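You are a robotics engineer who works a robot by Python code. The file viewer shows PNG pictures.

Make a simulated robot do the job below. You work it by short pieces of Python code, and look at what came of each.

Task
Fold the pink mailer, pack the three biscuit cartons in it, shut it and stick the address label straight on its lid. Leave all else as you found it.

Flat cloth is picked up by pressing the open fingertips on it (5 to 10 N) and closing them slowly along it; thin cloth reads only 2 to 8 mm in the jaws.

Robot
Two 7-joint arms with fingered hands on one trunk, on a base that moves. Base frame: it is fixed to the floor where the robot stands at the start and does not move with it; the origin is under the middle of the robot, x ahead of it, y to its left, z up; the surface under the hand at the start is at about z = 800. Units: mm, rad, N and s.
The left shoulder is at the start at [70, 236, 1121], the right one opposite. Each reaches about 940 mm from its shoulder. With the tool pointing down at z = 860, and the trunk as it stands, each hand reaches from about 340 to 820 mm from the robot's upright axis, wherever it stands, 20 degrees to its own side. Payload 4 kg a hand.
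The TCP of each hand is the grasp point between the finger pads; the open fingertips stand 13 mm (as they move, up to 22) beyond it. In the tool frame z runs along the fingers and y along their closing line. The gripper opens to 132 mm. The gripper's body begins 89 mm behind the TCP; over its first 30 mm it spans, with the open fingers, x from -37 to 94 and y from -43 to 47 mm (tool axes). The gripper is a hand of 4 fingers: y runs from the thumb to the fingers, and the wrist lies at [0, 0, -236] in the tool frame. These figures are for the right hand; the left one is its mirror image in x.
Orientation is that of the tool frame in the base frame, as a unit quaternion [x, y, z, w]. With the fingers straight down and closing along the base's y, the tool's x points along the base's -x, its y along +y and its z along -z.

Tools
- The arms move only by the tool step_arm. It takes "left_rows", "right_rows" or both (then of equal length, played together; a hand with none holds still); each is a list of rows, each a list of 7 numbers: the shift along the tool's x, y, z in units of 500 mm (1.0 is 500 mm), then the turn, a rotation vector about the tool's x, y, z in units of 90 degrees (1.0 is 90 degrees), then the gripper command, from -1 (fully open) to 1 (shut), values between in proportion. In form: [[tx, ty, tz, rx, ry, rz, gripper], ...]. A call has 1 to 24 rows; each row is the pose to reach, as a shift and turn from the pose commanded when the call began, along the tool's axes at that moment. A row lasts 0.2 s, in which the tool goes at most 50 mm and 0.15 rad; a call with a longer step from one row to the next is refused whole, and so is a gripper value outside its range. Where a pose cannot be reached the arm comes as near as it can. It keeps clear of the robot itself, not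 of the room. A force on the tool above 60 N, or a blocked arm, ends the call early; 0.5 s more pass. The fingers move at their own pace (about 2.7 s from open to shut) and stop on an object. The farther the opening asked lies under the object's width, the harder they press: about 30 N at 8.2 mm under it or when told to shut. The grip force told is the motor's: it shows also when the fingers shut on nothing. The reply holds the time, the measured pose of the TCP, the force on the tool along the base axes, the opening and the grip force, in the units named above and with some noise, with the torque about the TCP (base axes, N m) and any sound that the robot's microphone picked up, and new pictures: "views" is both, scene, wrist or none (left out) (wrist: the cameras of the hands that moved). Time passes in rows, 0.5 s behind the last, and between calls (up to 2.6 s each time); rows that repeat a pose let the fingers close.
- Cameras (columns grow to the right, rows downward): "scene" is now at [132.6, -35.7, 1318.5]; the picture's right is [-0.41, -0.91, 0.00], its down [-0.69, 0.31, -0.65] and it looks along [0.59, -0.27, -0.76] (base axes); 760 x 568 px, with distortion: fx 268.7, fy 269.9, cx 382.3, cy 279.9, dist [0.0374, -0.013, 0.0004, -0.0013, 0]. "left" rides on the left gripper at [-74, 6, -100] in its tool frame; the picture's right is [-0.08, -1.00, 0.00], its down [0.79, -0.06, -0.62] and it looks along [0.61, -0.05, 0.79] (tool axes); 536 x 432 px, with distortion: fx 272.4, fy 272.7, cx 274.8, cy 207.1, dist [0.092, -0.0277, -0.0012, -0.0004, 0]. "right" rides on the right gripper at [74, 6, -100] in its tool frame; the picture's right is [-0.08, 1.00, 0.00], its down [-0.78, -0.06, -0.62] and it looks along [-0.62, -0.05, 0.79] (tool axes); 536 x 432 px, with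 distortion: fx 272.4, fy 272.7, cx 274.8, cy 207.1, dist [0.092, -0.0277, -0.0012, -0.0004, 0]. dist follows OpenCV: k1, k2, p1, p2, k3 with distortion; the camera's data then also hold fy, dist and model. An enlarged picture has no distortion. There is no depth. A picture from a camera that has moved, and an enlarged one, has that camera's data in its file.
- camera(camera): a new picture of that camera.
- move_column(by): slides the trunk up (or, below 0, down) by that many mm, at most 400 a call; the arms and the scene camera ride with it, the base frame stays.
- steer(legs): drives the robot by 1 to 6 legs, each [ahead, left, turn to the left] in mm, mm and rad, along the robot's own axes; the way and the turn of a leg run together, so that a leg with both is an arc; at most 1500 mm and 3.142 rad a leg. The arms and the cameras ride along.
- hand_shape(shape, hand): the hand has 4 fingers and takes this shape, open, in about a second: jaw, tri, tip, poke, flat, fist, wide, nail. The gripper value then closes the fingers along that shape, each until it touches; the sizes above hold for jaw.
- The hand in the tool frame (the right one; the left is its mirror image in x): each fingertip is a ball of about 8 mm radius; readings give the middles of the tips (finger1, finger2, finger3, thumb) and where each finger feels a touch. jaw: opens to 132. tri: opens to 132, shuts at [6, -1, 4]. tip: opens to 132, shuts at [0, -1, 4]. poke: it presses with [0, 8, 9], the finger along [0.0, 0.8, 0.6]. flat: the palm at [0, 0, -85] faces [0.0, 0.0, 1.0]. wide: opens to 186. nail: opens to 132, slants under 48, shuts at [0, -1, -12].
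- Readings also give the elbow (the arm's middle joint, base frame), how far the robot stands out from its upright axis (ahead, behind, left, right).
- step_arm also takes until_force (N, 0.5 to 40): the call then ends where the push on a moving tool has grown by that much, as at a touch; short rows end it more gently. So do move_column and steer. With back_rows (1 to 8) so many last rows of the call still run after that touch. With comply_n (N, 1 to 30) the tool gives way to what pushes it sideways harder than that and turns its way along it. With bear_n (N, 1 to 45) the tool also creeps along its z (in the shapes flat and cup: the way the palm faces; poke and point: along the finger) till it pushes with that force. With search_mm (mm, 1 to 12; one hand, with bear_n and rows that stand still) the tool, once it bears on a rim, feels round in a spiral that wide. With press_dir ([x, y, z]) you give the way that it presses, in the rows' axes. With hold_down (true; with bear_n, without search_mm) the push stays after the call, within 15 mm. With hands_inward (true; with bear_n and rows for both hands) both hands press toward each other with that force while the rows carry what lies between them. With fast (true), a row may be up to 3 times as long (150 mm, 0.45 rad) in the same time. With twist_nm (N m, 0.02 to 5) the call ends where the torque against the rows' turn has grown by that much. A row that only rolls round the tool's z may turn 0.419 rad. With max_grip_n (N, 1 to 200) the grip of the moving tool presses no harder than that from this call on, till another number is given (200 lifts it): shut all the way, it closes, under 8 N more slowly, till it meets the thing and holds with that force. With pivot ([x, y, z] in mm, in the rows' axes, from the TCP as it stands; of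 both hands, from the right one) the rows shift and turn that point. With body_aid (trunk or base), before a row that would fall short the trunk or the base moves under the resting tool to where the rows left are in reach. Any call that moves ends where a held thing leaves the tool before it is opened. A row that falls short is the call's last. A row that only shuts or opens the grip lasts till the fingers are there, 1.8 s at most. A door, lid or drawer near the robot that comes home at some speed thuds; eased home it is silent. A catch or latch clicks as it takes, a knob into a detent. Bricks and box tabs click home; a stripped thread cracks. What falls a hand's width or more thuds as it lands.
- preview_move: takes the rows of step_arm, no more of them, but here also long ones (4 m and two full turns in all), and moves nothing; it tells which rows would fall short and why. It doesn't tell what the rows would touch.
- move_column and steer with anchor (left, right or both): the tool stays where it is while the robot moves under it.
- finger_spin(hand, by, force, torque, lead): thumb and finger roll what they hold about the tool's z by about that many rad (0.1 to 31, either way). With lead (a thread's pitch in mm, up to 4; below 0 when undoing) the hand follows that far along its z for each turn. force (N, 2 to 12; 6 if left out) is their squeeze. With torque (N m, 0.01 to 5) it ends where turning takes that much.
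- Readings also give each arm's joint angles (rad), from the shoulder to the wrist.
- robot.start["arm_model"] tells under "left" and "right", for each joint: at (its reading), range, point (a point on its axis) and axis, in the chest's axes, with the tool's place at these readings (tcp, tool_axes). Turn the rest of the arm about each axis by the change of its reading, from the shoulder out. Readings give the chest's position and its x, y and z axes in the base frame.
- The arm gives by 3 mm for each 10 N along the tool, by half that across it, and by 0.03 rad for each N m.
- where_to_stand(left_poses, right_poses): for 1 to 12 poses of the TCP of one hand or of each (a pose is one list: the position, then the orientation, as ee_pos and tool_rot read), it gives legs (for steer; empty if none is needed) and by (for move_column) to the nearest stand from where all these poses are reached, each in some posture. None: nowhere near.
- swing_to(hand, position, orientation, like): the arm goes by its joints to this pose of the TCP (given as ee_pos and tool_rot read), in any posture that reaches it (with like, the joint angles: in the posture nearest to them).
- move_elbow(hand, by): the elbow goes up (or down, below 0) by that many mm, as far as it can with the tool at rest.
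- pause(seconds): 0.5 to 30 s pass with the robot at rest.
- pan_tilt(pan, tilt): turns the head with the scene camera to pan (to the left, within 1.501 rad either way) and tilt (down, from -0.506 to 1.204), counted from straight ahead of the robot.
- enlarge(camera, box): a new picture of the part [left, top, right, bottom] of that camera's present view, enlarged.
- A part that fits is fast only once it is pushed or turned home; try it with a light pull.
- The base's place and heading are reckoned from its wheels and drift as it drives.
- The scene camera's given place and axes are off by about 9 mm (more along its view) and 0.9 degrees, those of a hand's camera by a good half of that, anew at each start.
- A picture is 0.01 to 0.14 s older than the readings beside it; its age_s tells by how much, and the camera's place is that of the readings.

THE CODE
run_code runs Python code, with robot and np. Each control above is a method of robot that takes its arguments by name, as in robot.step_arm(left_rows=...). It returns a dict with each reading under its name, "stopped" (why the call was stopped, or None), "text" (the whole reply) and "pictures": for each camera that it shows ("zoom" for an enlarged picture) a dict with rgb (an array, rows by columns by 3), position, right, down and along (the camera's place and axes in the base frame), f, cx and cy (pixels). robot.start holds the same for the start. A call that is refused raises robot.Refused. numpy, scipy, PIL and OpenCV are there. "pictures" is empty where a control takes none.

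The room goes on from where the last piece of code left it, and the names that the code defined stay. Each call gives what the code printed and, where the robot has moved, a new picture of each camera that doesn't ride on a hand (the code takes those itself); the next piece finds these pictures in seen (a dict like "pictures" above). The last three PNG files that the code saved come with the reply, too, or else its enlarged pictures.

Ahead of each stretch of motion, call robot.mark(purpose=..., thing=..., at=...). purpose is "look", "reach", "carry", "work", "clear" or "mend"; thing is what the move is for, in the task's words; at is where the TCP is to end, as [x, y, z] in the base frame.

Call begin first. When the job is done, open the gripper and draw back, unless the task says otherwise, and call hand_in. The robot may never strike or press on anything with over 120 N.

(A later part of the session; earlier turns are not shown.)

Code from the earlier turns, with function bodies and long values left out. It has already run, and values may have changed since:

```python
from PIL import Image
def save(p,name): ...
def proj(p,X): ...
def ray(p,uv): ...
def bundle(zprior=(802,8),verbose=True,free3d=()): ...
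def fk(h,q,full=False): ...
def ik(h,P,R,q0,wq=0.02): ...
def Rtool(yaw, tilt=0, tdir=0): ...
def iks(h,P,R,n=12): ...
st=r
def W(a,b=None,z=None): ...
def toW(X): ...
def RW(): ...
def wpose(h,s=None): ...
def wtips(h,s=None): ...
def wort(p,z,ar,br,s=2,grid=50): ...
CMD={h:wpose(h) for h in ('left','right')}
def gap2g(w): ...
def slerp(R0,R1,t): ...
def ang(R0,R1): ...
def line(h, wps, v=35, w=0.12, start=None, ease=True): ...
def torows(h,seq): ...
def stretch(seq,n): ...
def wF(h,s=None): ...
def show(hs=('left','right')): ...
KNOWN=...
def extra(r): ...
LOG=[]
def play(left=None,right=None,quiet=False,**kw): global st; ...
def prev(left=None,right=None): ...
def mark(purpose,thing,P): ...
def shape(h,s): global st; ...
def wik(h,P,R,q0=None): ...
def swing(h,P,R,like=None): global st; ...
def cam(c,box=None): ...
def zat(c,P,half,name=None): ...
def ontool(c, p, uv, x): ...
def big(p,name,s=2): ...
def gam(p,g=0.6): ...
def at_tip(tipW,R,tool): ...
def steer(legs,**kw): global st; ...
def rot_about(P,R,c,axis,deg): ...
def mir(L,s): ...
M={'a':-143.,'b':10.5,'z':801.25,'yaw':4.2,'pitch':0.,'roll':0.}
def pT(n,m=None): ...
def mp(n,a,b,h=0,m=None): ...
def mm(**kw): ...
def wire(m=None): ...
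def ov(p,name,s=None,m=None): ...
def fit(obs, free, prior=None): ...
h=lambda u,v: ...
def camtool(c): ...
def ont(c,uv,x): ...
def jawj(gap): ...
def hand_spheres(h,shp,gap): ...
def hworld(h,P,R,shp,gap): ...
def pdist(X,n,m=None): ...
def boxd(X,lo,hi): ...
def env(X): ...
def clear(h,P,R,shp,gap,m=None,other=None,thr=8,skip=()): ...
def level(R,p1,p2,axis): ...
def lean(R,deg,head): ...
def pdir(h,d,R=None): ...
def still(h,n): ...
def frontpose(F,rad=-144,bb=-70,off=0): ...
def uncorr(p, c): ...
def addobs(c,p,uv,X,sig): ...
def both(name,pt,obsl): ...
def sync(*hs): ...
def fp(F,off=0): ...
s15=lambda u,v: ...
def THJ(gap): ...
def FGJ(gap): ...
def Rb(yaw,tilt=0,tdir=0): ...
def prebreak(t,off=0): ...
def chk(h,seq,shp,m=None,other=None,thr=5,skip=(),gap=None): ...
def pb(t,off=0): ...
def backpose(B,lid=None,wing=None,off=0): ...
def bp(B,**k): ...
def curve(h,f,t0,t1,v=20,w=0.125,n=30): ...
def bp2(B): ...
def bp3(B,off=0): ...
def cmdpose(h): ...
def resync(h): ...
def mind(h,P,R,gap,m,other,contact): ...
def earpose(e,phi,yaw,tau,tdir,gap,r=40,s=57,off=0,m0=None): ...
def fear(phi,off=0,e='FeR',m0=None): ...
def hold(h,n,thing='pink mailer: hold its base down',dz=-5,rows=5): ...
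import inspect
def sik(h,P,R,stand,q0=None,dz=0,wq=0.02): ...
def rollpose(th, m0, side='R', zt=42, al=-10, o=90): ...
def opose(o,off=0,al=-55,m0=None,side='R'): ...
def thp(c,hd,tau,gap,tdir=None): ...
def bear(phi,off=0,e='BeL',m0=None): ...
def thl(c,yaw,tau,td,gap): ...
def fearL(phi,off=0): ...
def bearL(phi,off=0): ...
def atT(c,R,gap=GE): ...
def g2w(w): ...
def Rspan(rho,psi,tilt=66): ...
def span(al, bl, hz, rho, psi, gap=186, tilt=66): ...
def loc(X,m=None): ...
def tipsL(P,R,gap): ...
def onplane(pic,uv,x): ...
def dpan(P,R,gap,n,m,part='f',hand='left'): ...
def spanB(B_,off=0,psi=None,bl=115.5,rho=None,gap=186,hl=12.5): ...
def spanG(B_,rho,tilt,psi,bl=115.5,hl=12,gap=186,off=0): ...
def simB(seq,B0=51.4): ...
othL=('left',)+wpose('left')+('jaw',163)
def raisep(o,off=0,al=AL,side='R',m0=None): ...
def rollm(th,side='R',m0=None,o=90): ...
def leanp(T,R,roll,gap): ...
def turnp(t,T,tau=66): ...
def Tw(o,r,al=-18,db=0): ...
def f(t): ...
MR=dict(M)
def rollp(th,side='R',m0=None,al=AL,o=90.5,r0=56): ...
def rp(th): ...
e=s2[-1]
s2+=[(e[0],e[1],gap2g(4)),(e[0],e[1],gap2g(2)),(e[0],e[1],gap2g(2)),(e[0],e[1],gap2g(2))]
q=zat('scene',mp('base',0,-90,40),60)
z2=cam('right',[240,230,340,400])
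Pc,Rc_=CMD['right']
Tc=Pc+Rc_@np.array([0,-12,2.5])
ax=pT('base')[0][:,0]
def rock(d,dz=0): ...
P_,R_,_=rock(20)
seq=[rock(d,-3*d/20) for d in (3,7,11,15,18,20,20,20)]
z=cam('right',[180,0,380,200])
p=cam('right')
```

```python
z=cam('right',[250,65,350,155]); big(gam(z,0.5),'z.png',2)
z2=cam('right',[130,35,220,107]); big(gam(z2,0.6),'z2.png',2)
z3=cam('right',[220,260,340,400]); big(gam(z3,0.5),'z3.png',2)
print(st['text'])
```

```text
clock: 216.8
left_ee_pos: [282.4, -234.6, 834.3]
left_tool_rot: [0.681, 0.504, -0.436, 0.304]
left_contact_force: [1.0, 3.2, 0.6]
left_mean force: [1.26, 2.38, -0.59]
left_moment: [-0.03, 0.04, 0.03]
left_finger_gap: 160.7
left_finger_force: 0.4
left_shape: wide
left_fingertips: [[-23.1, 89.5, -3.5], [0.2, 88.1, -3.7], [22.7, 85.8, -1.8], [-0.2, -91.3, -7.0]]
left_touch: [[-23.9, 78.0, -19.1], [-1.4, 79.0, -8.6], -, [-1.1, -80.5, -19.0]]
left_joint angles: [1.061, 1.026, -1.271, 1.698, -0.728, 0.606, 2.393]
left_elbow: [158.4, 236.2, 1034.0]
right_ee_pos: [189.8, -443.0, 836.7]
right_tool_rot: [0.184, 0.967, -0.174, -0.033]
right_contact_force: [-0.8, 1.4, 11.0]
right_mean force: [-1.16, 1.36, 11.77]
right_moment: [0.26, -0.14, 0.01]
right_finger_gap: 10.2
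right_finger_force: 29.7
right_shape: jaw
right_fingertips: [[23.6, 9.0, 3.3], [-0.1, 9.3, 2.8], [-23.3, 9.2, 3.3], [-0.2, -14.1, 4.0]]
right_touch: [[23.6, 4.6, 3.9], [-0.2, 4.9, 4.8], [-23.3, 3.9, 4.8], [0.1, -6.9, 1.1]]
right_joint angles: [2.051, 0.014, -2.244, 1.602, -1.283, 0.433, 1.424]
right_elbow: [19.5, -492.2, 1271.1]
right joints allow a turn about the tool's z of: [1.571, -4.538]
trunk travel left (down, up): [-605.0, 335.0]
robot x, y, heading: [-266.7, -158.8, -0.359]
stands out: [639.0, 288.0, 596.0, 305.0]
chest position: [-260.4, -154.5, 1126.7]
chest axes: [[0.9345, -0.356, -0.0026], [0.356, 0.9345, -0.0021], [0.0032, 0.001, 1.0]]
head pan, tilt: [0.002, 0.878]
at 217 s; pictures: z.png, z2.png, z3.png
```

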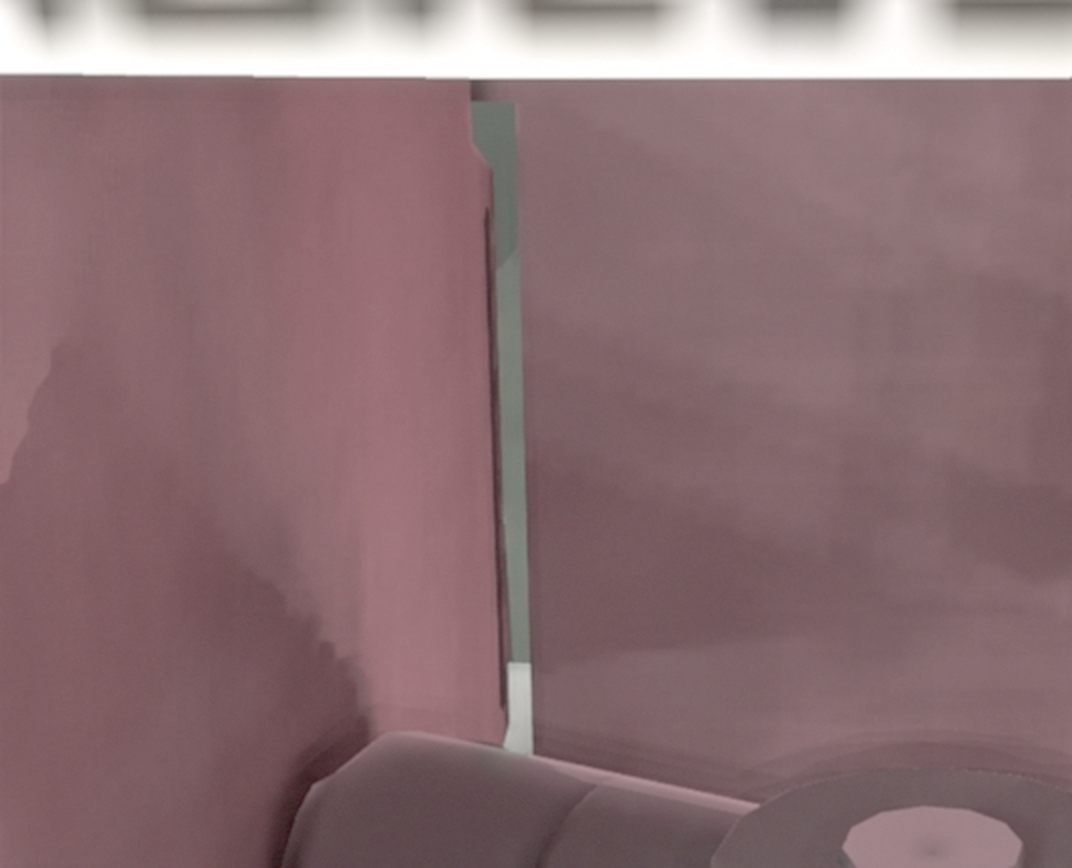

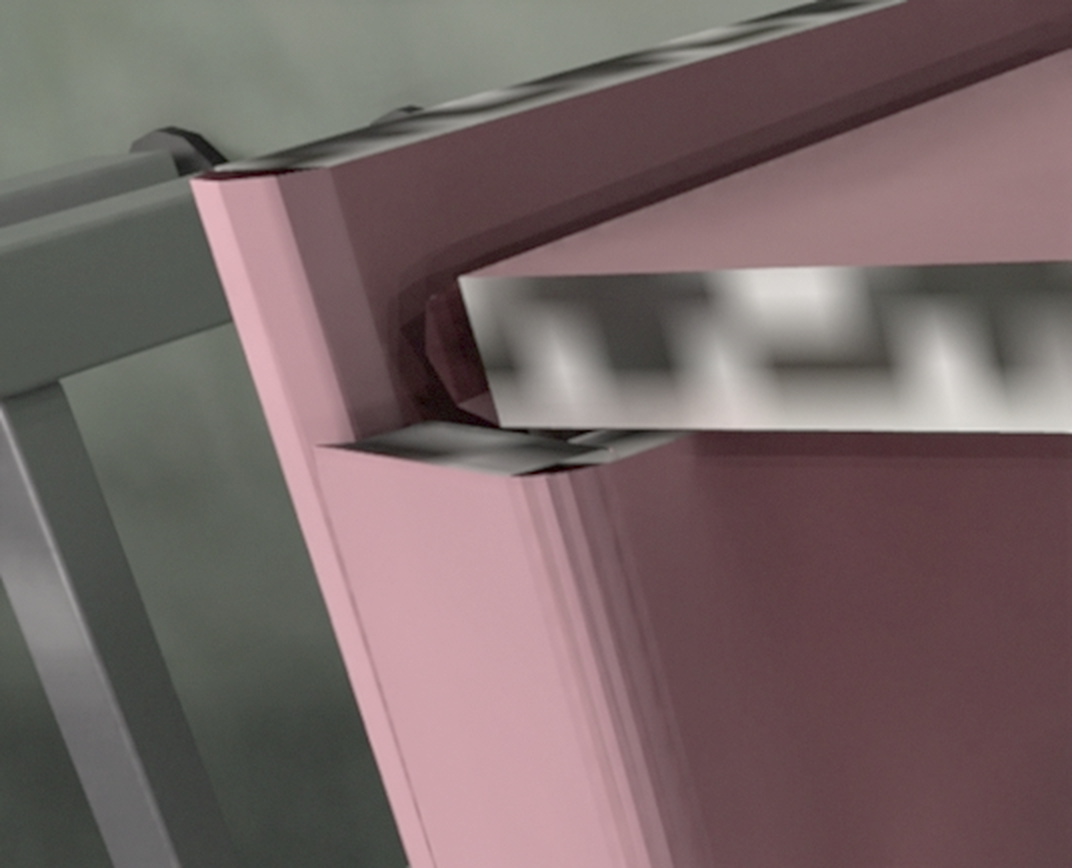

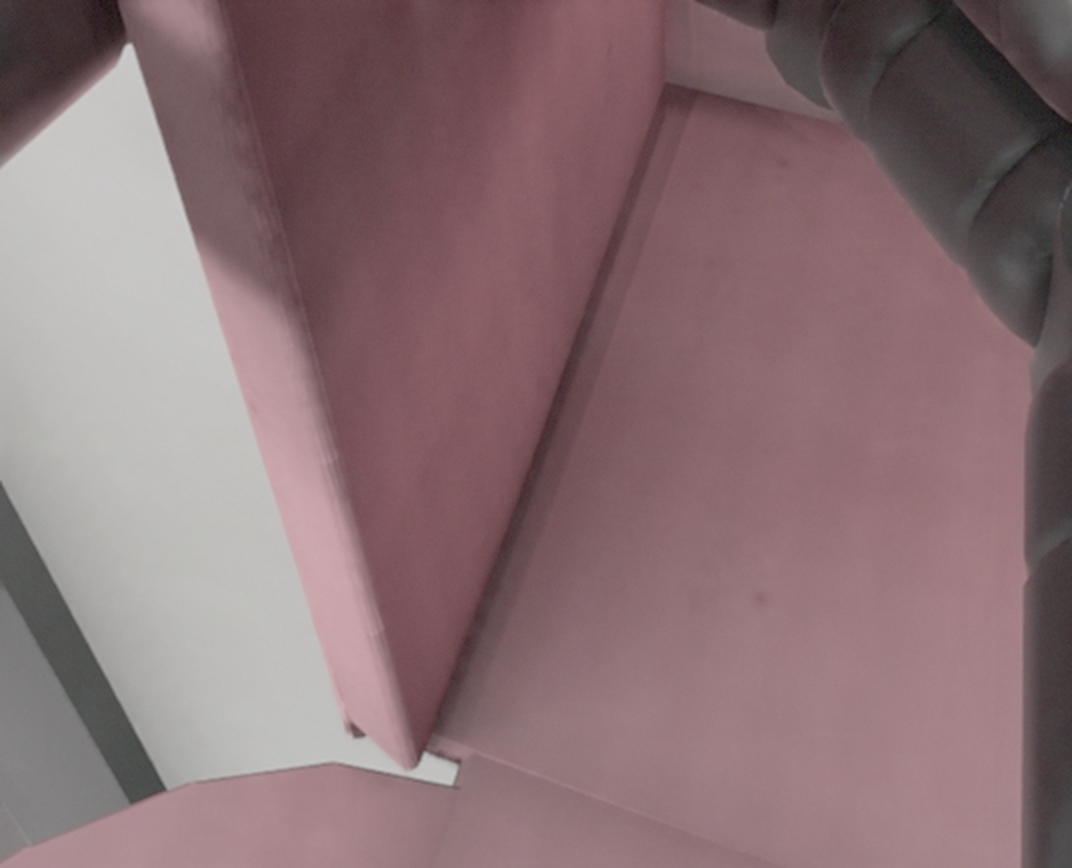

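```python
def rayW(pic,uv):
    d=np.ravel(ray(pic,uv)); o=toW(pic['position']); return o,toW(pic['position']+d)-o
def onloc(pic,uv,k,val,m=None):
    R,t=pT('base',m); o,d=rayW(pic,uv); o=R.T@(o-t); d=R.T@d; return o+d*(val-o[k])/d[k]
M.update(rollm(180)); M['b']=12
fit([(p,h(292,97),'oR',-81,-198),(p,h(558,29),'oR',-81,-122.5),(p,h(603,548),'base',77.25,-114.5),(p,h(533,762),'lid',154,-112.5),(z,h(515,101),'base',-58,-115)],['a','b','yaw'])
print('cam',loc(toW(z2['position'])))
for n_,uv in (('front wall top, outer',(462,277)),('front wall top, outer',(1070,261)),('front wall top, inner',(498,427)),('front wall top, inner',(1070,433))):
    print(n_,onloc(z2,h(*uv),2,76).round(2))
for n_,uv in (('outer wall top',(193,182)),('outer wall top',(275,177)),('outer wall top',(330,168))):
    print(n_,onloc(z2,h(*uv),2,76).round(2))
for n_,uv in (('spine top out',(317,445)),('spine top in',(513,476)),('spine under out',(425,424)),('spine under in',(570,443)),('corner',(610,452))):
    print(n_,onloc(z2,h(*uv),2,76).round(2),onloc(z2,h(*uv),0,-77).round(2))
for n_,uv in (('slot corner',(515,101)),('slot edge',(532,750)),('tab end',(491,166)),('tab end',(508,735)),('tab root',(472,141)),('wall foot',(471,85))):
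    print(n_,onloc(z,h(*uv),2,1.25).round(2))
```

```text
{'a': -162.2, 'b': 11.9, 'yaw': -0.6}
res mm [ 0.9 -0.4  0.1 -1.4 -0.3  0.6 -0.   1.3 -1.4  0.8]
cam [[-88.4 -76.  126.1]]
front wall top, outer [ -79.2 -117.3   76. ]
front wall top, outer [ -79.4 -105.8   76. ]
front wall top, inner [ -77.  -117.4   76. ]
front wall top, inner [ -76.9 -106.4   76. ]
outer wall top [ -80.7 -122.2   76. ]
outer wall top [ -80.8 -120.5   76. ]
outer wall top [ -80.9 -119.3   76. ]
spine top out [ -76.7 -121.3   76. ] [ -77.  -120.1   77.4]
spine top in [ -76.2 -117.4   76. ] [ -77.  -114.7   79.2]
spine under out [ -77.  -118.9   76. ] [ -77.  -119.    75.9]
spine under in [ -76.7 -116.    76. ] [ -77.  -115.1   77.1]
corner [ -76.6 -115.2   76. ] [ -77.  -113.9   77.7]
slot corner [ -58.8 -113.6    1.2]
slot edge [ -27.8 -113.4    1.2]
tab end [ -56.  -114.8    1.2]
tab end [ -28.5 -114.7    1.2]
tab root [ -57.1 -115.6    1.2]
wall foot [ -59.4 -115.6    1.2]
at 217 s; pictures: none, as the robot has not moved
```

```python
P_,R_=CMD['right']
r=play(right=[(P_+[0,0,-dz],R_,1.0) for dz in (2,4,6,8,9,9,9,9)]); show(['left'])
z=cam('right',[250,65,350,155]); big(gam(z,0.5),'z.png',1.5)
z2=cam('right',[120,25,230,110]); big(gam(z2,0.6),'z2.png',2)
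```

```text
>> left_mean force: [1.79, 2.28, -0.89] | left_touch: [[-23.6, 78.5, -19.7], [-1.3, 79.4, -7.8], -, [-1.2, -79.8, -17.1]] | right_mean force: [-2.4, 2.27, 27.95] | right_touch: [[21.6, 2.6, 6.1], [-0.9, 3.1, 5.7], [-23.0, 3.2, 6.1], [-1.0, -8.3, -0.3]] | right joints allow a turn about the tool's z of: [1.571, -4.538]
right P [-173.5 -105.9  834.1] err [-0.1  2.9 11. ] rerr 0.6 F [-3.3  0.6 28.2] gap 13.9 gf 30.3 q [2.042, 0.009, -2.246, 1.592, -1.283, 0.431, 1.422]
    tips [[-196.8, -99.0, 830.1], [-173.3, -99.2, 829.3], [-151.0, -98.9, 828.8], [-174.1, -120.4, 836.9]]
left P [-161.4  118.8  833.9] err [-0.8  0.9 -0.7] rerr 0.4 F [ 0.9  2.5 -0.9] gap 160.7 gf 0.9 q [1.059, 1.025, -1.271, 1.696, -0.728, 0.604, 2.393]
    tips [[-71.1, 117.0, 854.0], [-73.6, 127.2, 833.2], [-76.9, 135.1, 812.1], [-252.8, 119.9, 839.4]]
at 219 s; pictures: scene, z.png, z2.png
```

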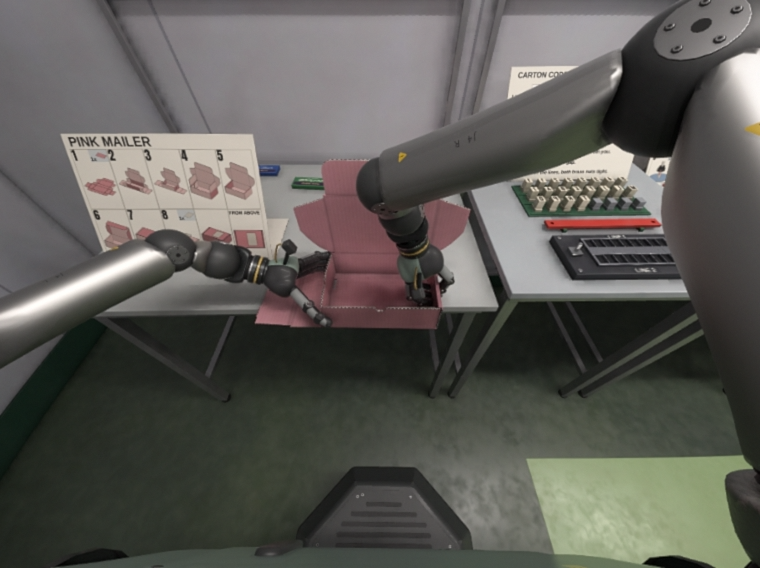

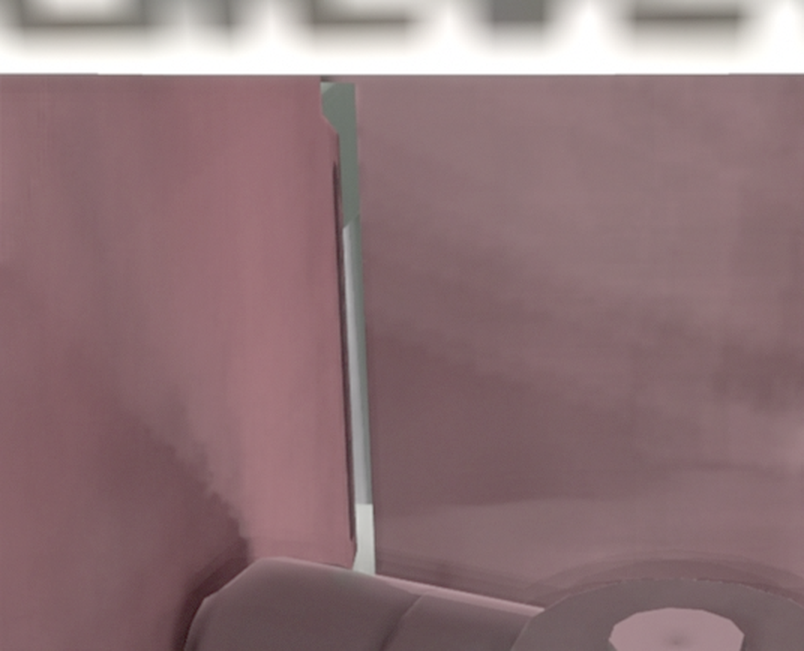

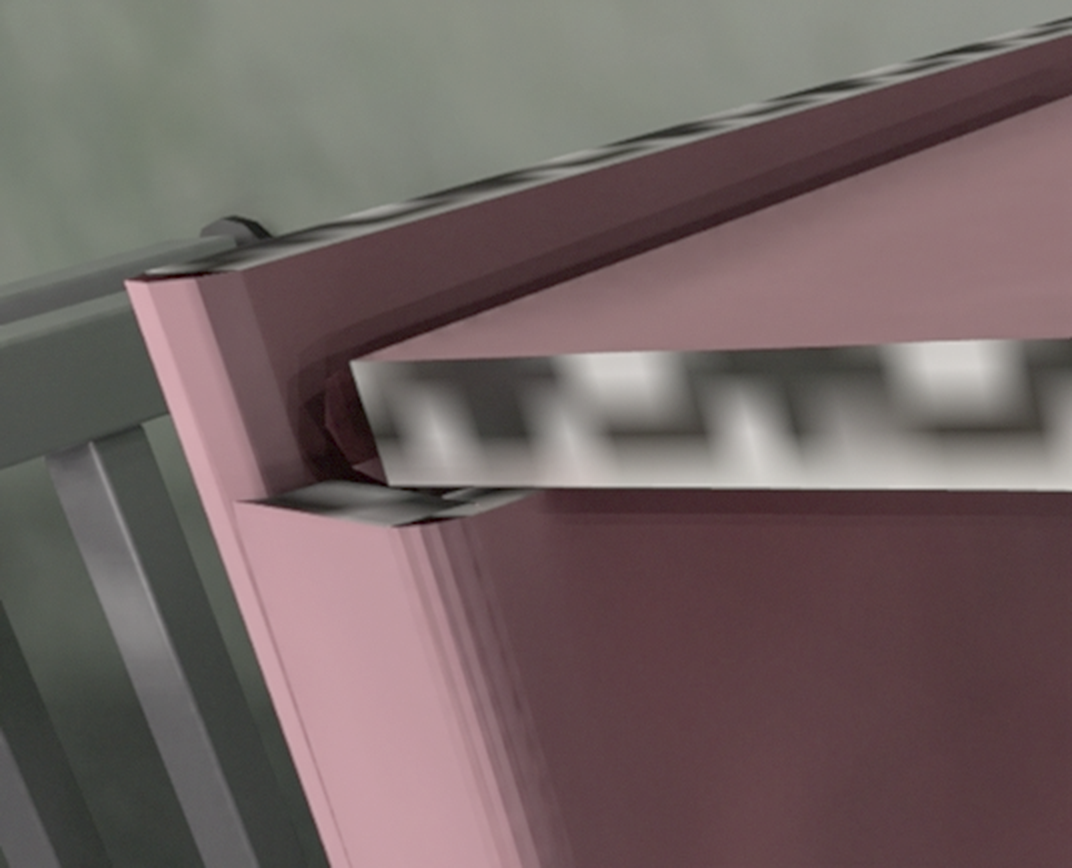

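```python
pl=cam('left'); print(proj(pl,W(mp('base',-42,-115,1))),proj(pl,W(mp('base',42,-115,1))))
big(gam(pl,0.7),'l.png',1.5)
zl=cam('left',[290,0,400,60]); big(gam(zl,0.5),'zl.png',2)
zs=zat('scene',mp('base',50,-112,30),24); big(gam(zs,0.5),'zs.png',1.5)
```

```text
[[348.9  -7.3]] [[251.6 -22.7]]
at 219 s; pictures: l.png, zl.png, zs.png
```

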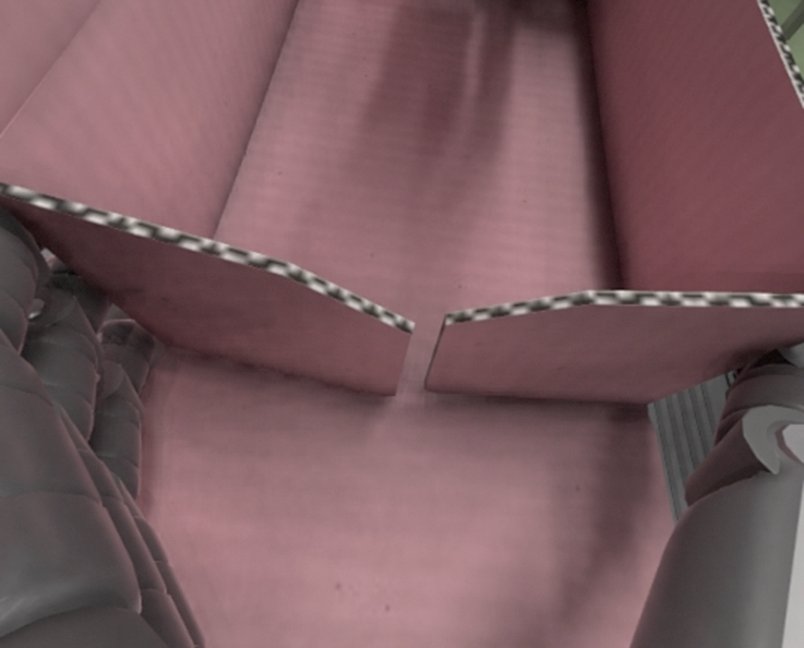

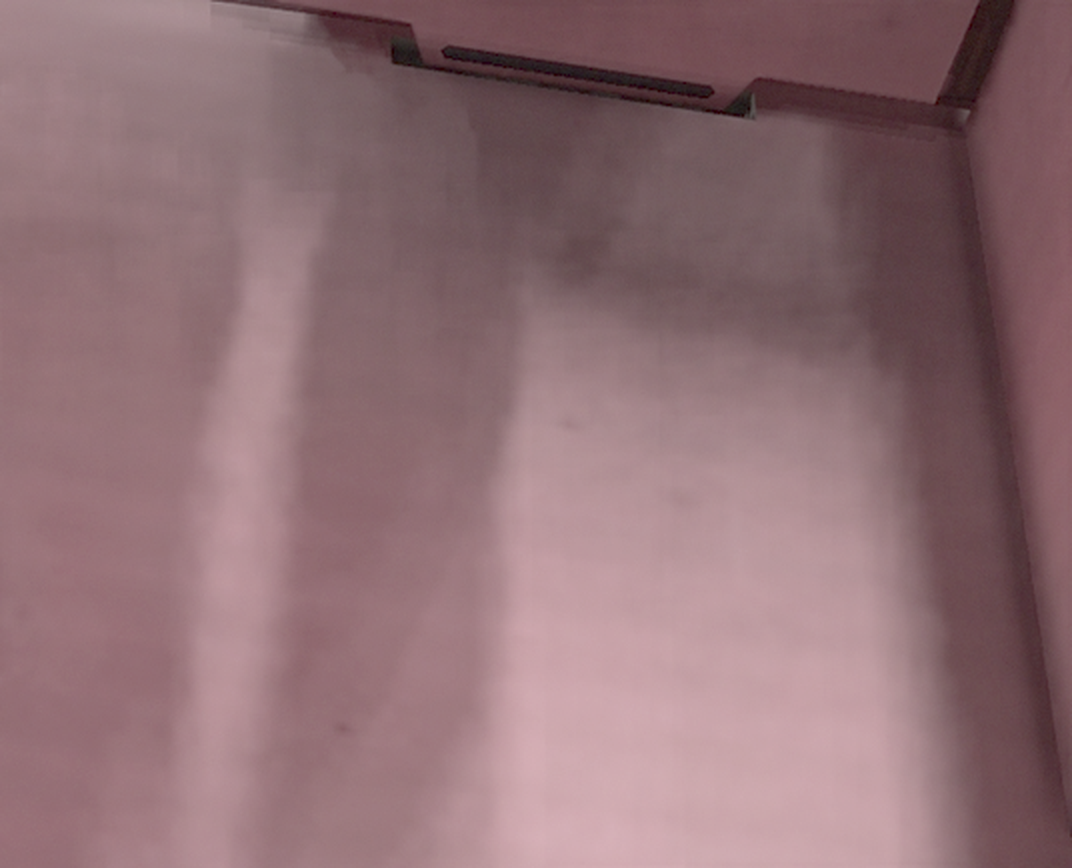

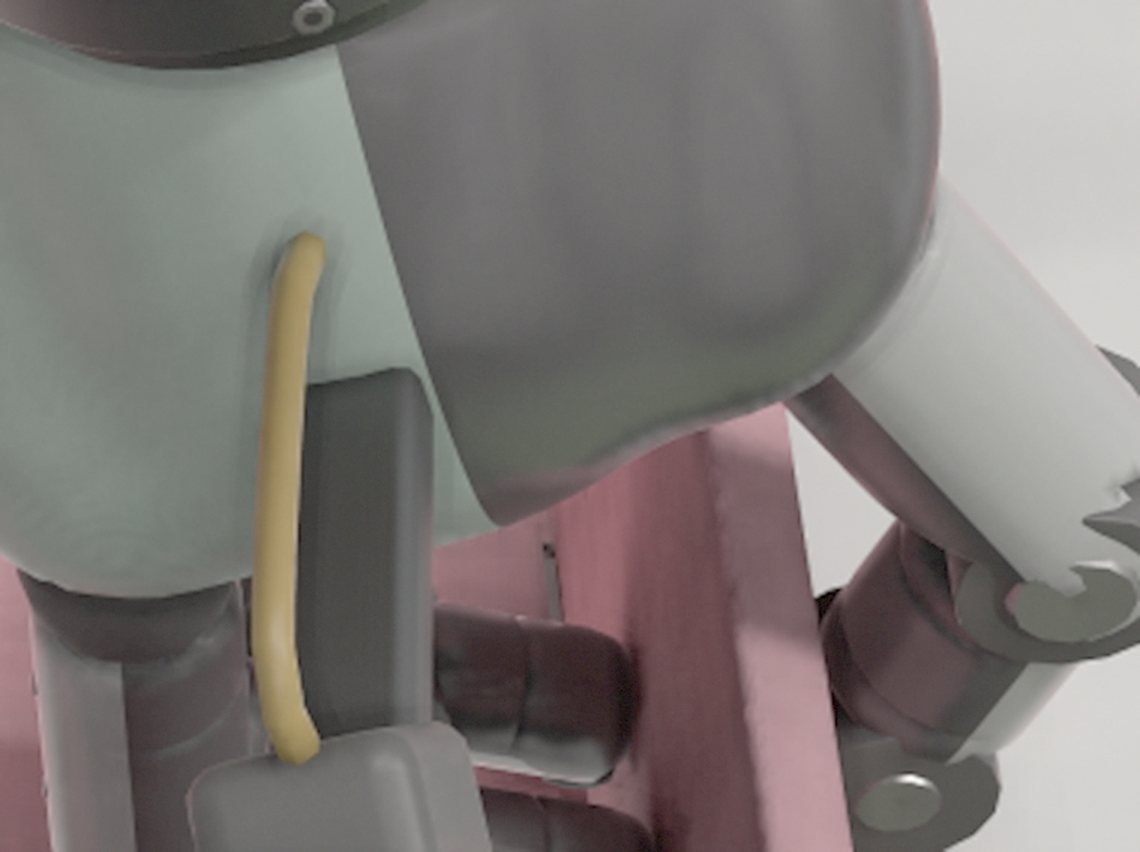

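```python
print(loc(toW(zl['position'])))
for n_,uv in (('slot far L',(392,40)),('slot near L',(392,63)),('slot far R',(752,93)),('slot near R',(755,118)),('tab end L',(422,63)),('tab end R',(728,110)),('corner base',(968,120)),('gap',(960,108))):
    print(n_,onloc(zl,h(*uv),2,1.25).round(2))
b0_=onloc(zl,h(392,63),2,1.25)[1]
for n_,uv in (('tab end L',(422,63)),('tab end R',(728,110)),('foot L',(411,24)),('foot R',(760,78)),('foot corner',(937,104)),('ridge',(445,50)),('ridge',(710,92))):
    print(n_,onloc(zl,h(*uv),1,b0_-1.3).round(2))
zl2=cam('left',[325,0,385,30]); big(gam(zl2,0.45),'zl.png',2)
zl3=cam('left',[200,0,300,40]); big(gam(zl3,0.45),'zl3.png',1.5)
z3=cam('right',[225,345,300,405]); big(gam(z3,0.55),'z3.png',2)
```

```text
[[  3.1 163.7 135.4]]
slot far L [ -26.1 -117.8    1.2]
slot near L [ -26.1 -114.1    1.2]
slot far R [ -58.8 -118.2    1.2]
slot near R [ -58.9 -114.3    1.2]
tab end L [ -28.8 -114.8    1.2]
tab end R [ -56.5 -114.9    1.2]
corner base [ -78.6 -119.2    1.2]
gap [ -78.  -121.     1.2]
tab end L [ -28.9 -115.4    1. ]
tab end R [ -56.6 -115.4    1. ]
foot L [ -27.1 -115.4    3.8]
foot R [ -58.4 -115.4    3.8]
foot corner [ -74.3 -115.4    3.9]
ridge [ -30.6 -115.4    2.2]
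ridge [ -54.5 -115.4    2.2]
at 219 s; pictures: zl.png, zl3.png, z3.png
```

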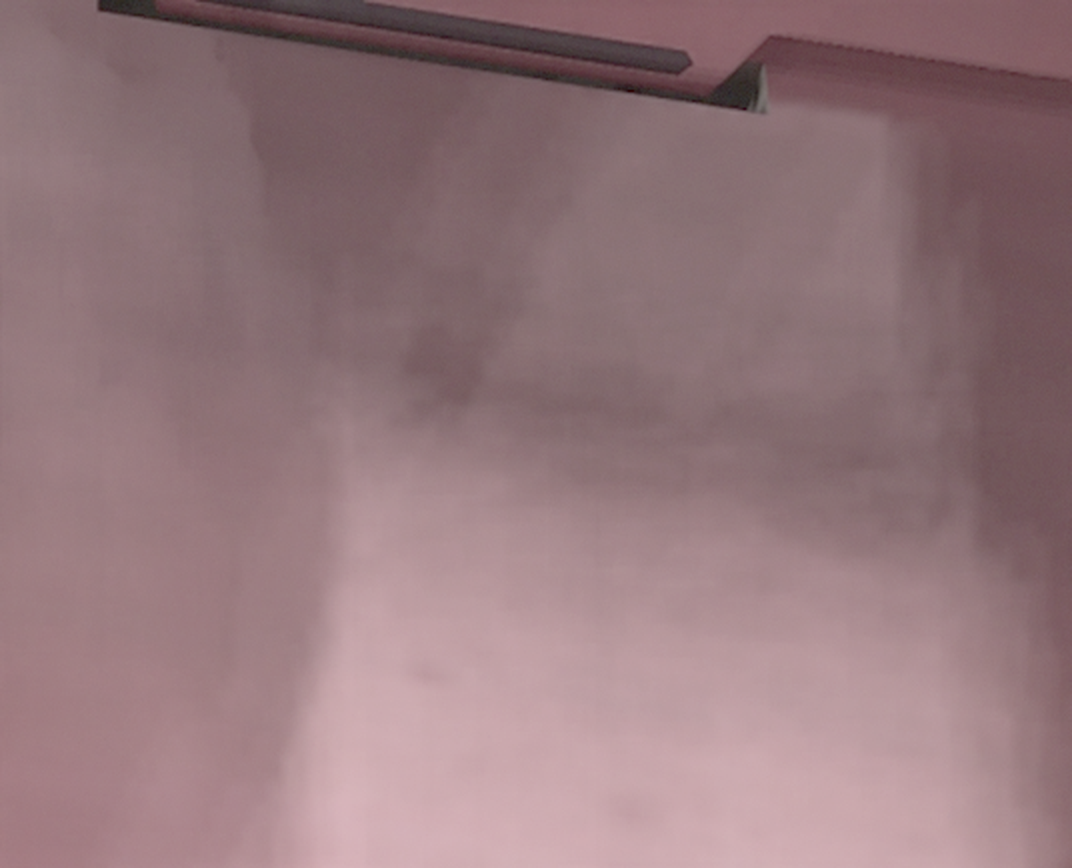

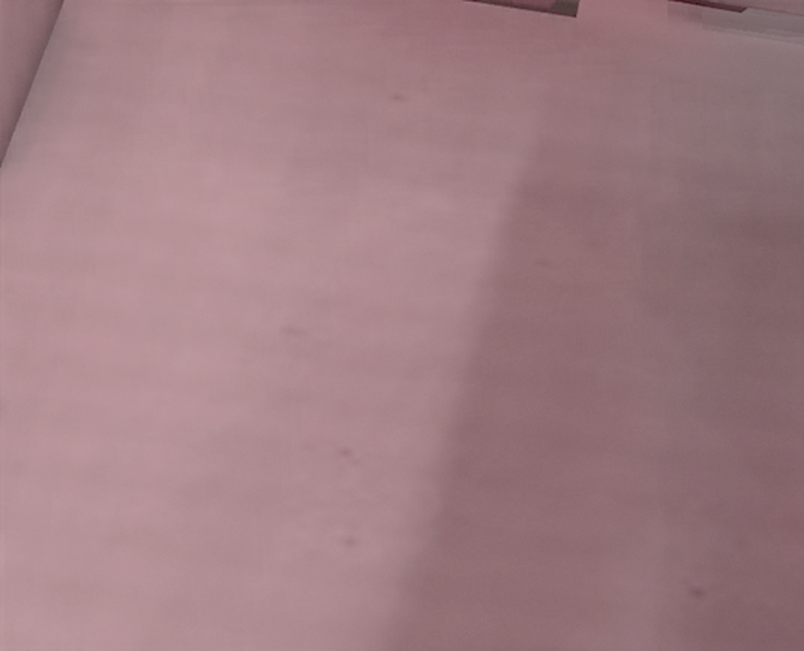

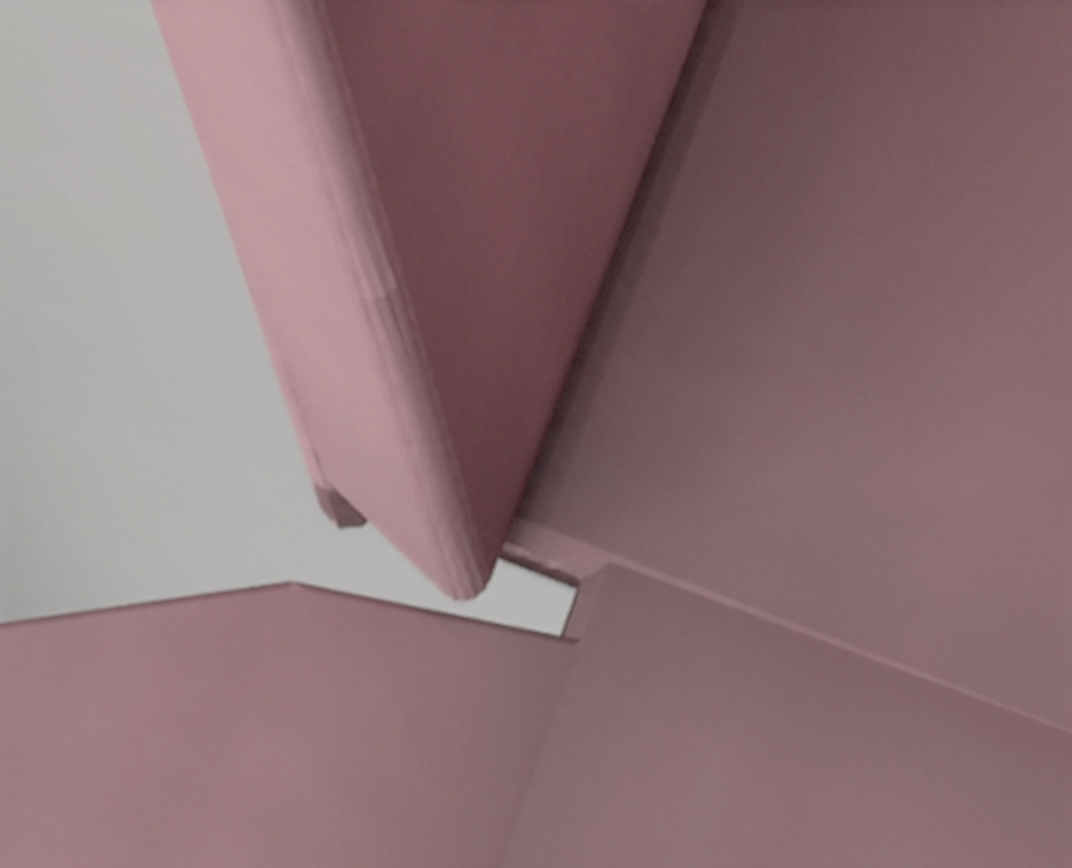

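```python
P_,R_=CMD['right']
def tabpic(name='zl.png'):
    zl=cam('left',[315,0,385,30]); im=gam(zl,0.45)['rgb'][:110]; Image.fromarray(im).resize((im.shape[1]*2,im.shape[0]*2),Image.LANCZOS).save(name); return zl
tabpic('before.png')
r=play(right=[(P_+[0,0,dz],R_,1.0) for dz in (4,7,8,8,8,8)],max_grip_n=8); show(['left'])
zl=tabpic()
z2=cam('right',[120,25,230,110]); big(gam(z2,0.6),'z2.png',1.5)
```

```text
>> left_mean force: [0.49, 1.46, -0.75] | left_touch: [[-23.8, 78.4, -18.1], [-0.5, 78.5, -7.4], -, [-0.4, -80.4, -17.3]] | right_mean force: [1.03, 2.18, 9.06] | right_touch: [[22.7, 4.9, 5.7], [0.3, 4.6, 6.3], [-23.1, 5.1, 5.7], [0.2, -7.0, -0.2]] | right joints allow a turn about the tool's z of: [1.571, -4.538]
right P [-172.8 -106.7  835.6] err [0.7 2.1 4.5] rerr 0.4 F [1.  2.3 8.5] gap 11.4 gf 8.9 q [2.047, 0.014, -2.243, 1.602, -1.288, 0.431, 1.424]
    tips [[-195.7, -97.3, 827.9], [-173.2, -98.2, 828.0], [-149.6, -98.1, 828.3], [-173.3, -121.2, 838.5]]
left P [-161.4  117.9  834.6] err [-0.8  0.1 -0. ] rerr 0.3 F [ 1.1  1.9 -0.1] gap 160.7 gf 0.5 q [1.061, 1.026, -1.269, 1.7, -0.728, 0.604, 2.395]
    tips [[-71.2, 115.5, 854.8], [-73.6, 125.8, 833.9], [-76.8, 133.7, 812.9], [-252.8, 119.6, 840.0]]
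at 220 s; pictures: scene, before.png, zl.png, z2.png
```

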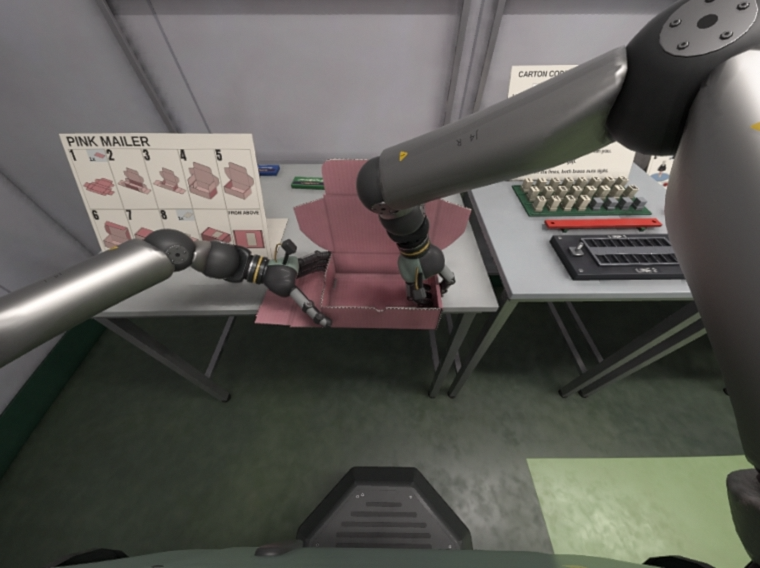

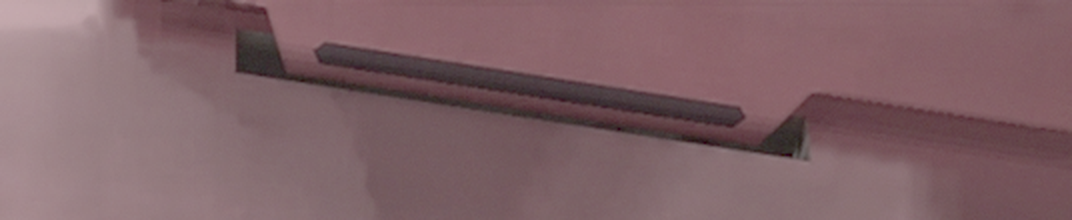

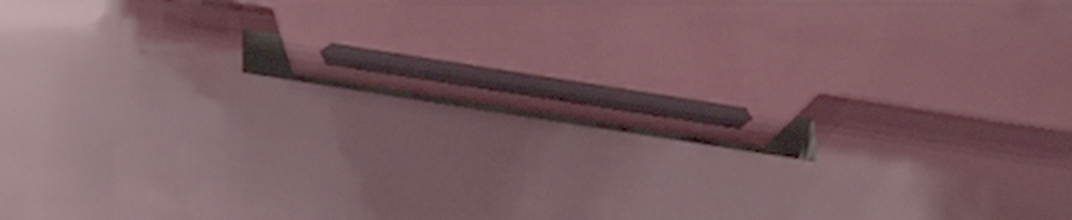

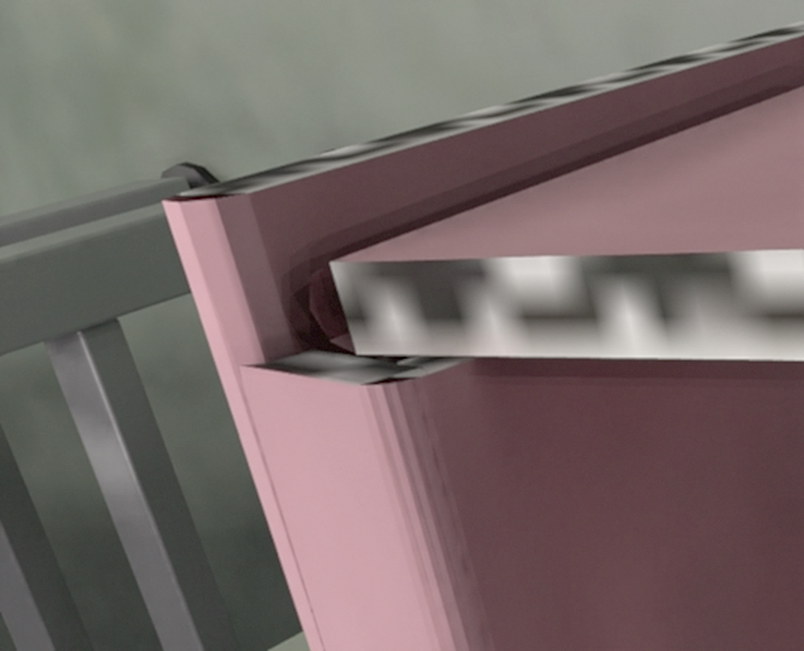

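```python
P_,R_=CMD['right']
r=play(right=[(P_+[0,0,dz],R_,1.0) for dz in (2,3,3,3,3,3)],max_grip_n=2); show(['left'])
zl=tabpic()
z=cam('right',[250,65,350,155]); big(gam(z,0.5),'z.png',1.5)
z2=cam('right',[120,25,230,110]); big(gam(z2,0.6),'z2.png',1.5)
```

```text
>> left_mean force: [0.18, 0.22, -0.15] | left_touch: [[-23.8, 78.5, -17.6], [-1.3, 78.9, -6.3], -, [-0.5, -80.2, -16.6]] | right_mean force: [0.12, 0.78, 1.8] | right_touch: [[22.9, 5.6, 7.6], [-0.6, 5.7, 7.4], -, [0.2, -6.9, 1.2]] | right joints allow a turn about the tool's z of: [1.571, -4.538]
right P [-173.  -107.2  834.3] err [0.4 1.6 0.2] rerr 0.4 F [0.8 0.8 2. ] gap 11.7 gf 2.2 q [2.046, 0.01, -2.246, 1.599, -1.29, 0.433, 1.421]
    tips [[-196.1, -97.9, 825.1], [-173.3, -97.5, 826.0], [-150.1, -96.1, 825.4], [-172.4, -122.1, 835.7]]
left P [-161.4  117.5  834.3] err [-0.9 -0.4 -0.3] rerr 0.2 F [-0.9 -0.4 -0.2] gap 161.1 gf 0.3 q [1.061, 1.028, -1.269, 1.702, -0.728, 0.602, 2.395]
    tips [[-71.2, 115.2, 854.5], [-73.6, 125.5, 833.6], [-76.9, 133.5, 812.6], [-252.8, 118.9, 839.7]]
at 221 s; pictures: scene, zl.png, z.png, z2.png
```

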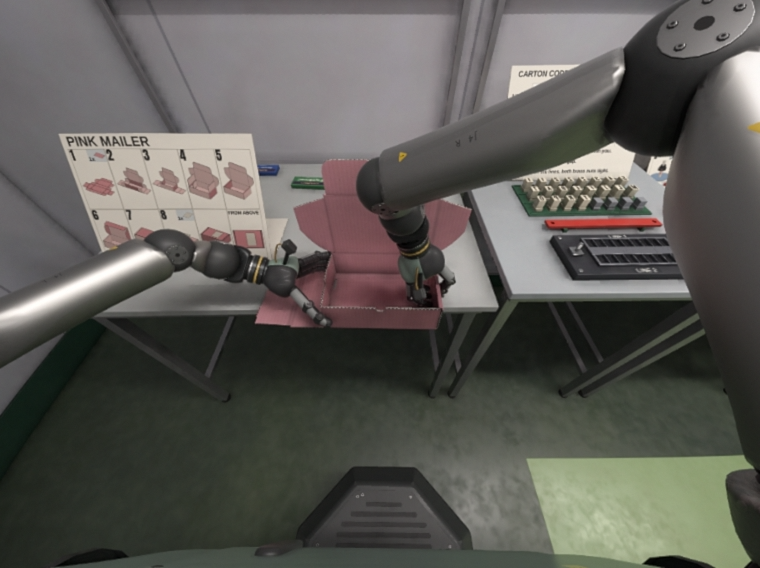

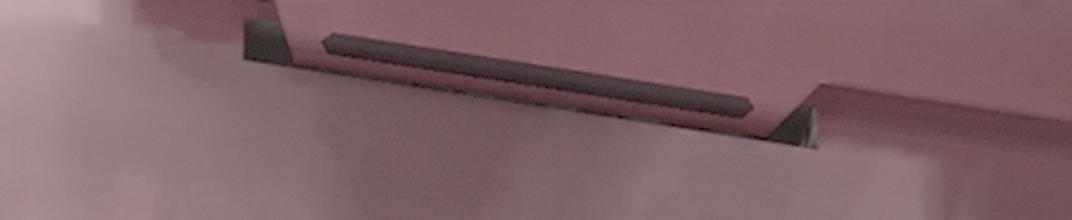

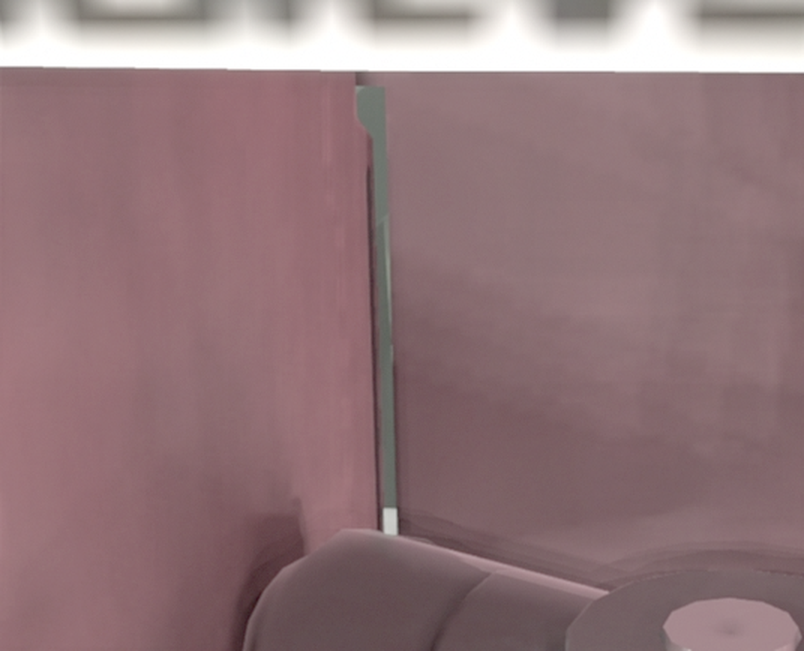

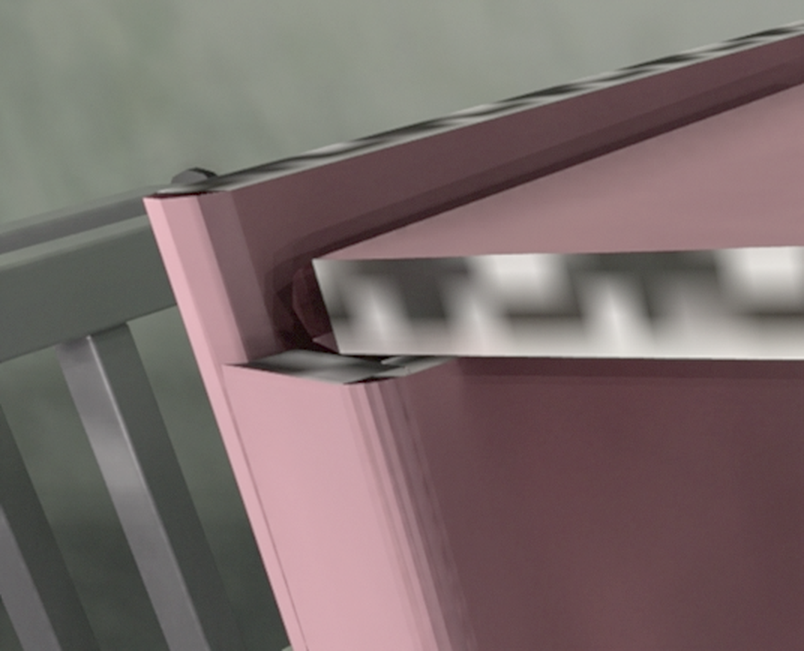

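```python
M['b']=10.9
P_,R_=CMD['right']; Rv=Rb(90)
mid=np.array([-173.2,-109.6,0])
GP=56
crest=np.array([-173.2,-105.8,880.2])
Ptop=at_tip(crest+[0,0,8+7],Rv,FGJ(GP))
g26=gap2g(27)
s1=[(P_+[0,-0.5,1],R_,g26)]*2
s2=line('right',[(mid+[0,0,862],slerp(R_,Rv,0.55),g26),(mid+[0,0,896],Rv,gap2g(32)),(Ptop+[0,12,3],Rv,gap2g(48)),(Ptop,Rv,gap2g(GP))],v=16,w=0.08,start=s1[-1])
chk('right',s2,'jaw',M,othL,thr=5)
mark('reach','pink mailer: top of the right side wall',Ptop)
play(right=s1+s2,max_grip_n=200); show(['left'])
zl=tabpic()
p=cam('right'); big(gam(p,0.7),'r.png',1.5)
zs=zat('scene',mp('base',0,-112,50),50); big(gam(zs,0.6),'zs.png',1.5)
```

```text
right 0 [-173.4 -109.4  841.6] {'iR:ftip': 4.1}
  right 1 [-173.3 -109.5  848.9] {'iR:ftip': 4.6}
  right 2 [-173.2 -109.5  857.2] {'iR:ftip': 5.0}
  >> left_touch: [[-23.7, 78.7, -17.7], [-1.4, 78.7, -4.8], -, [-1.0, -80.5, -16.4]] | right joints allow a turn about the tool's z of: [1.745, -4.363]
right P [-173.4 -142.8  897.7] err [ 0.1 -1.  -2. ] rerr 0.2 F [-0.1 -1.5  0.8] gap 54.6 gf 0.1 q [2.175, 0.442, -2.15, 1.817, -1.154, 0.45, 1.323]
    tips [[-195.9, -106.4, 892.1], [-173.0, -108.3, 892.7], [-149.9, -106.7, 893.1], [-173.4, -179.1, 893.4]]
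left P [-160.7  119.6  834.7] err [-0.2  1.7  0.1] rerr 0.2 F [-0.2  0.2  0.2] gap 160.9 gf 0.1 q [1.061, 1.028, -1.271, 1.7, -0.728, 0.604, 2.393]
    tips [[-70.5, 117.1, 854.8], [-72.9, 127.4, 834.0], [-76.1, 135.4, 813.0], [-252.1, 121.2, 840.2]]
at 225 s; pictures: scene, zl.png, r.png, zs.png
```

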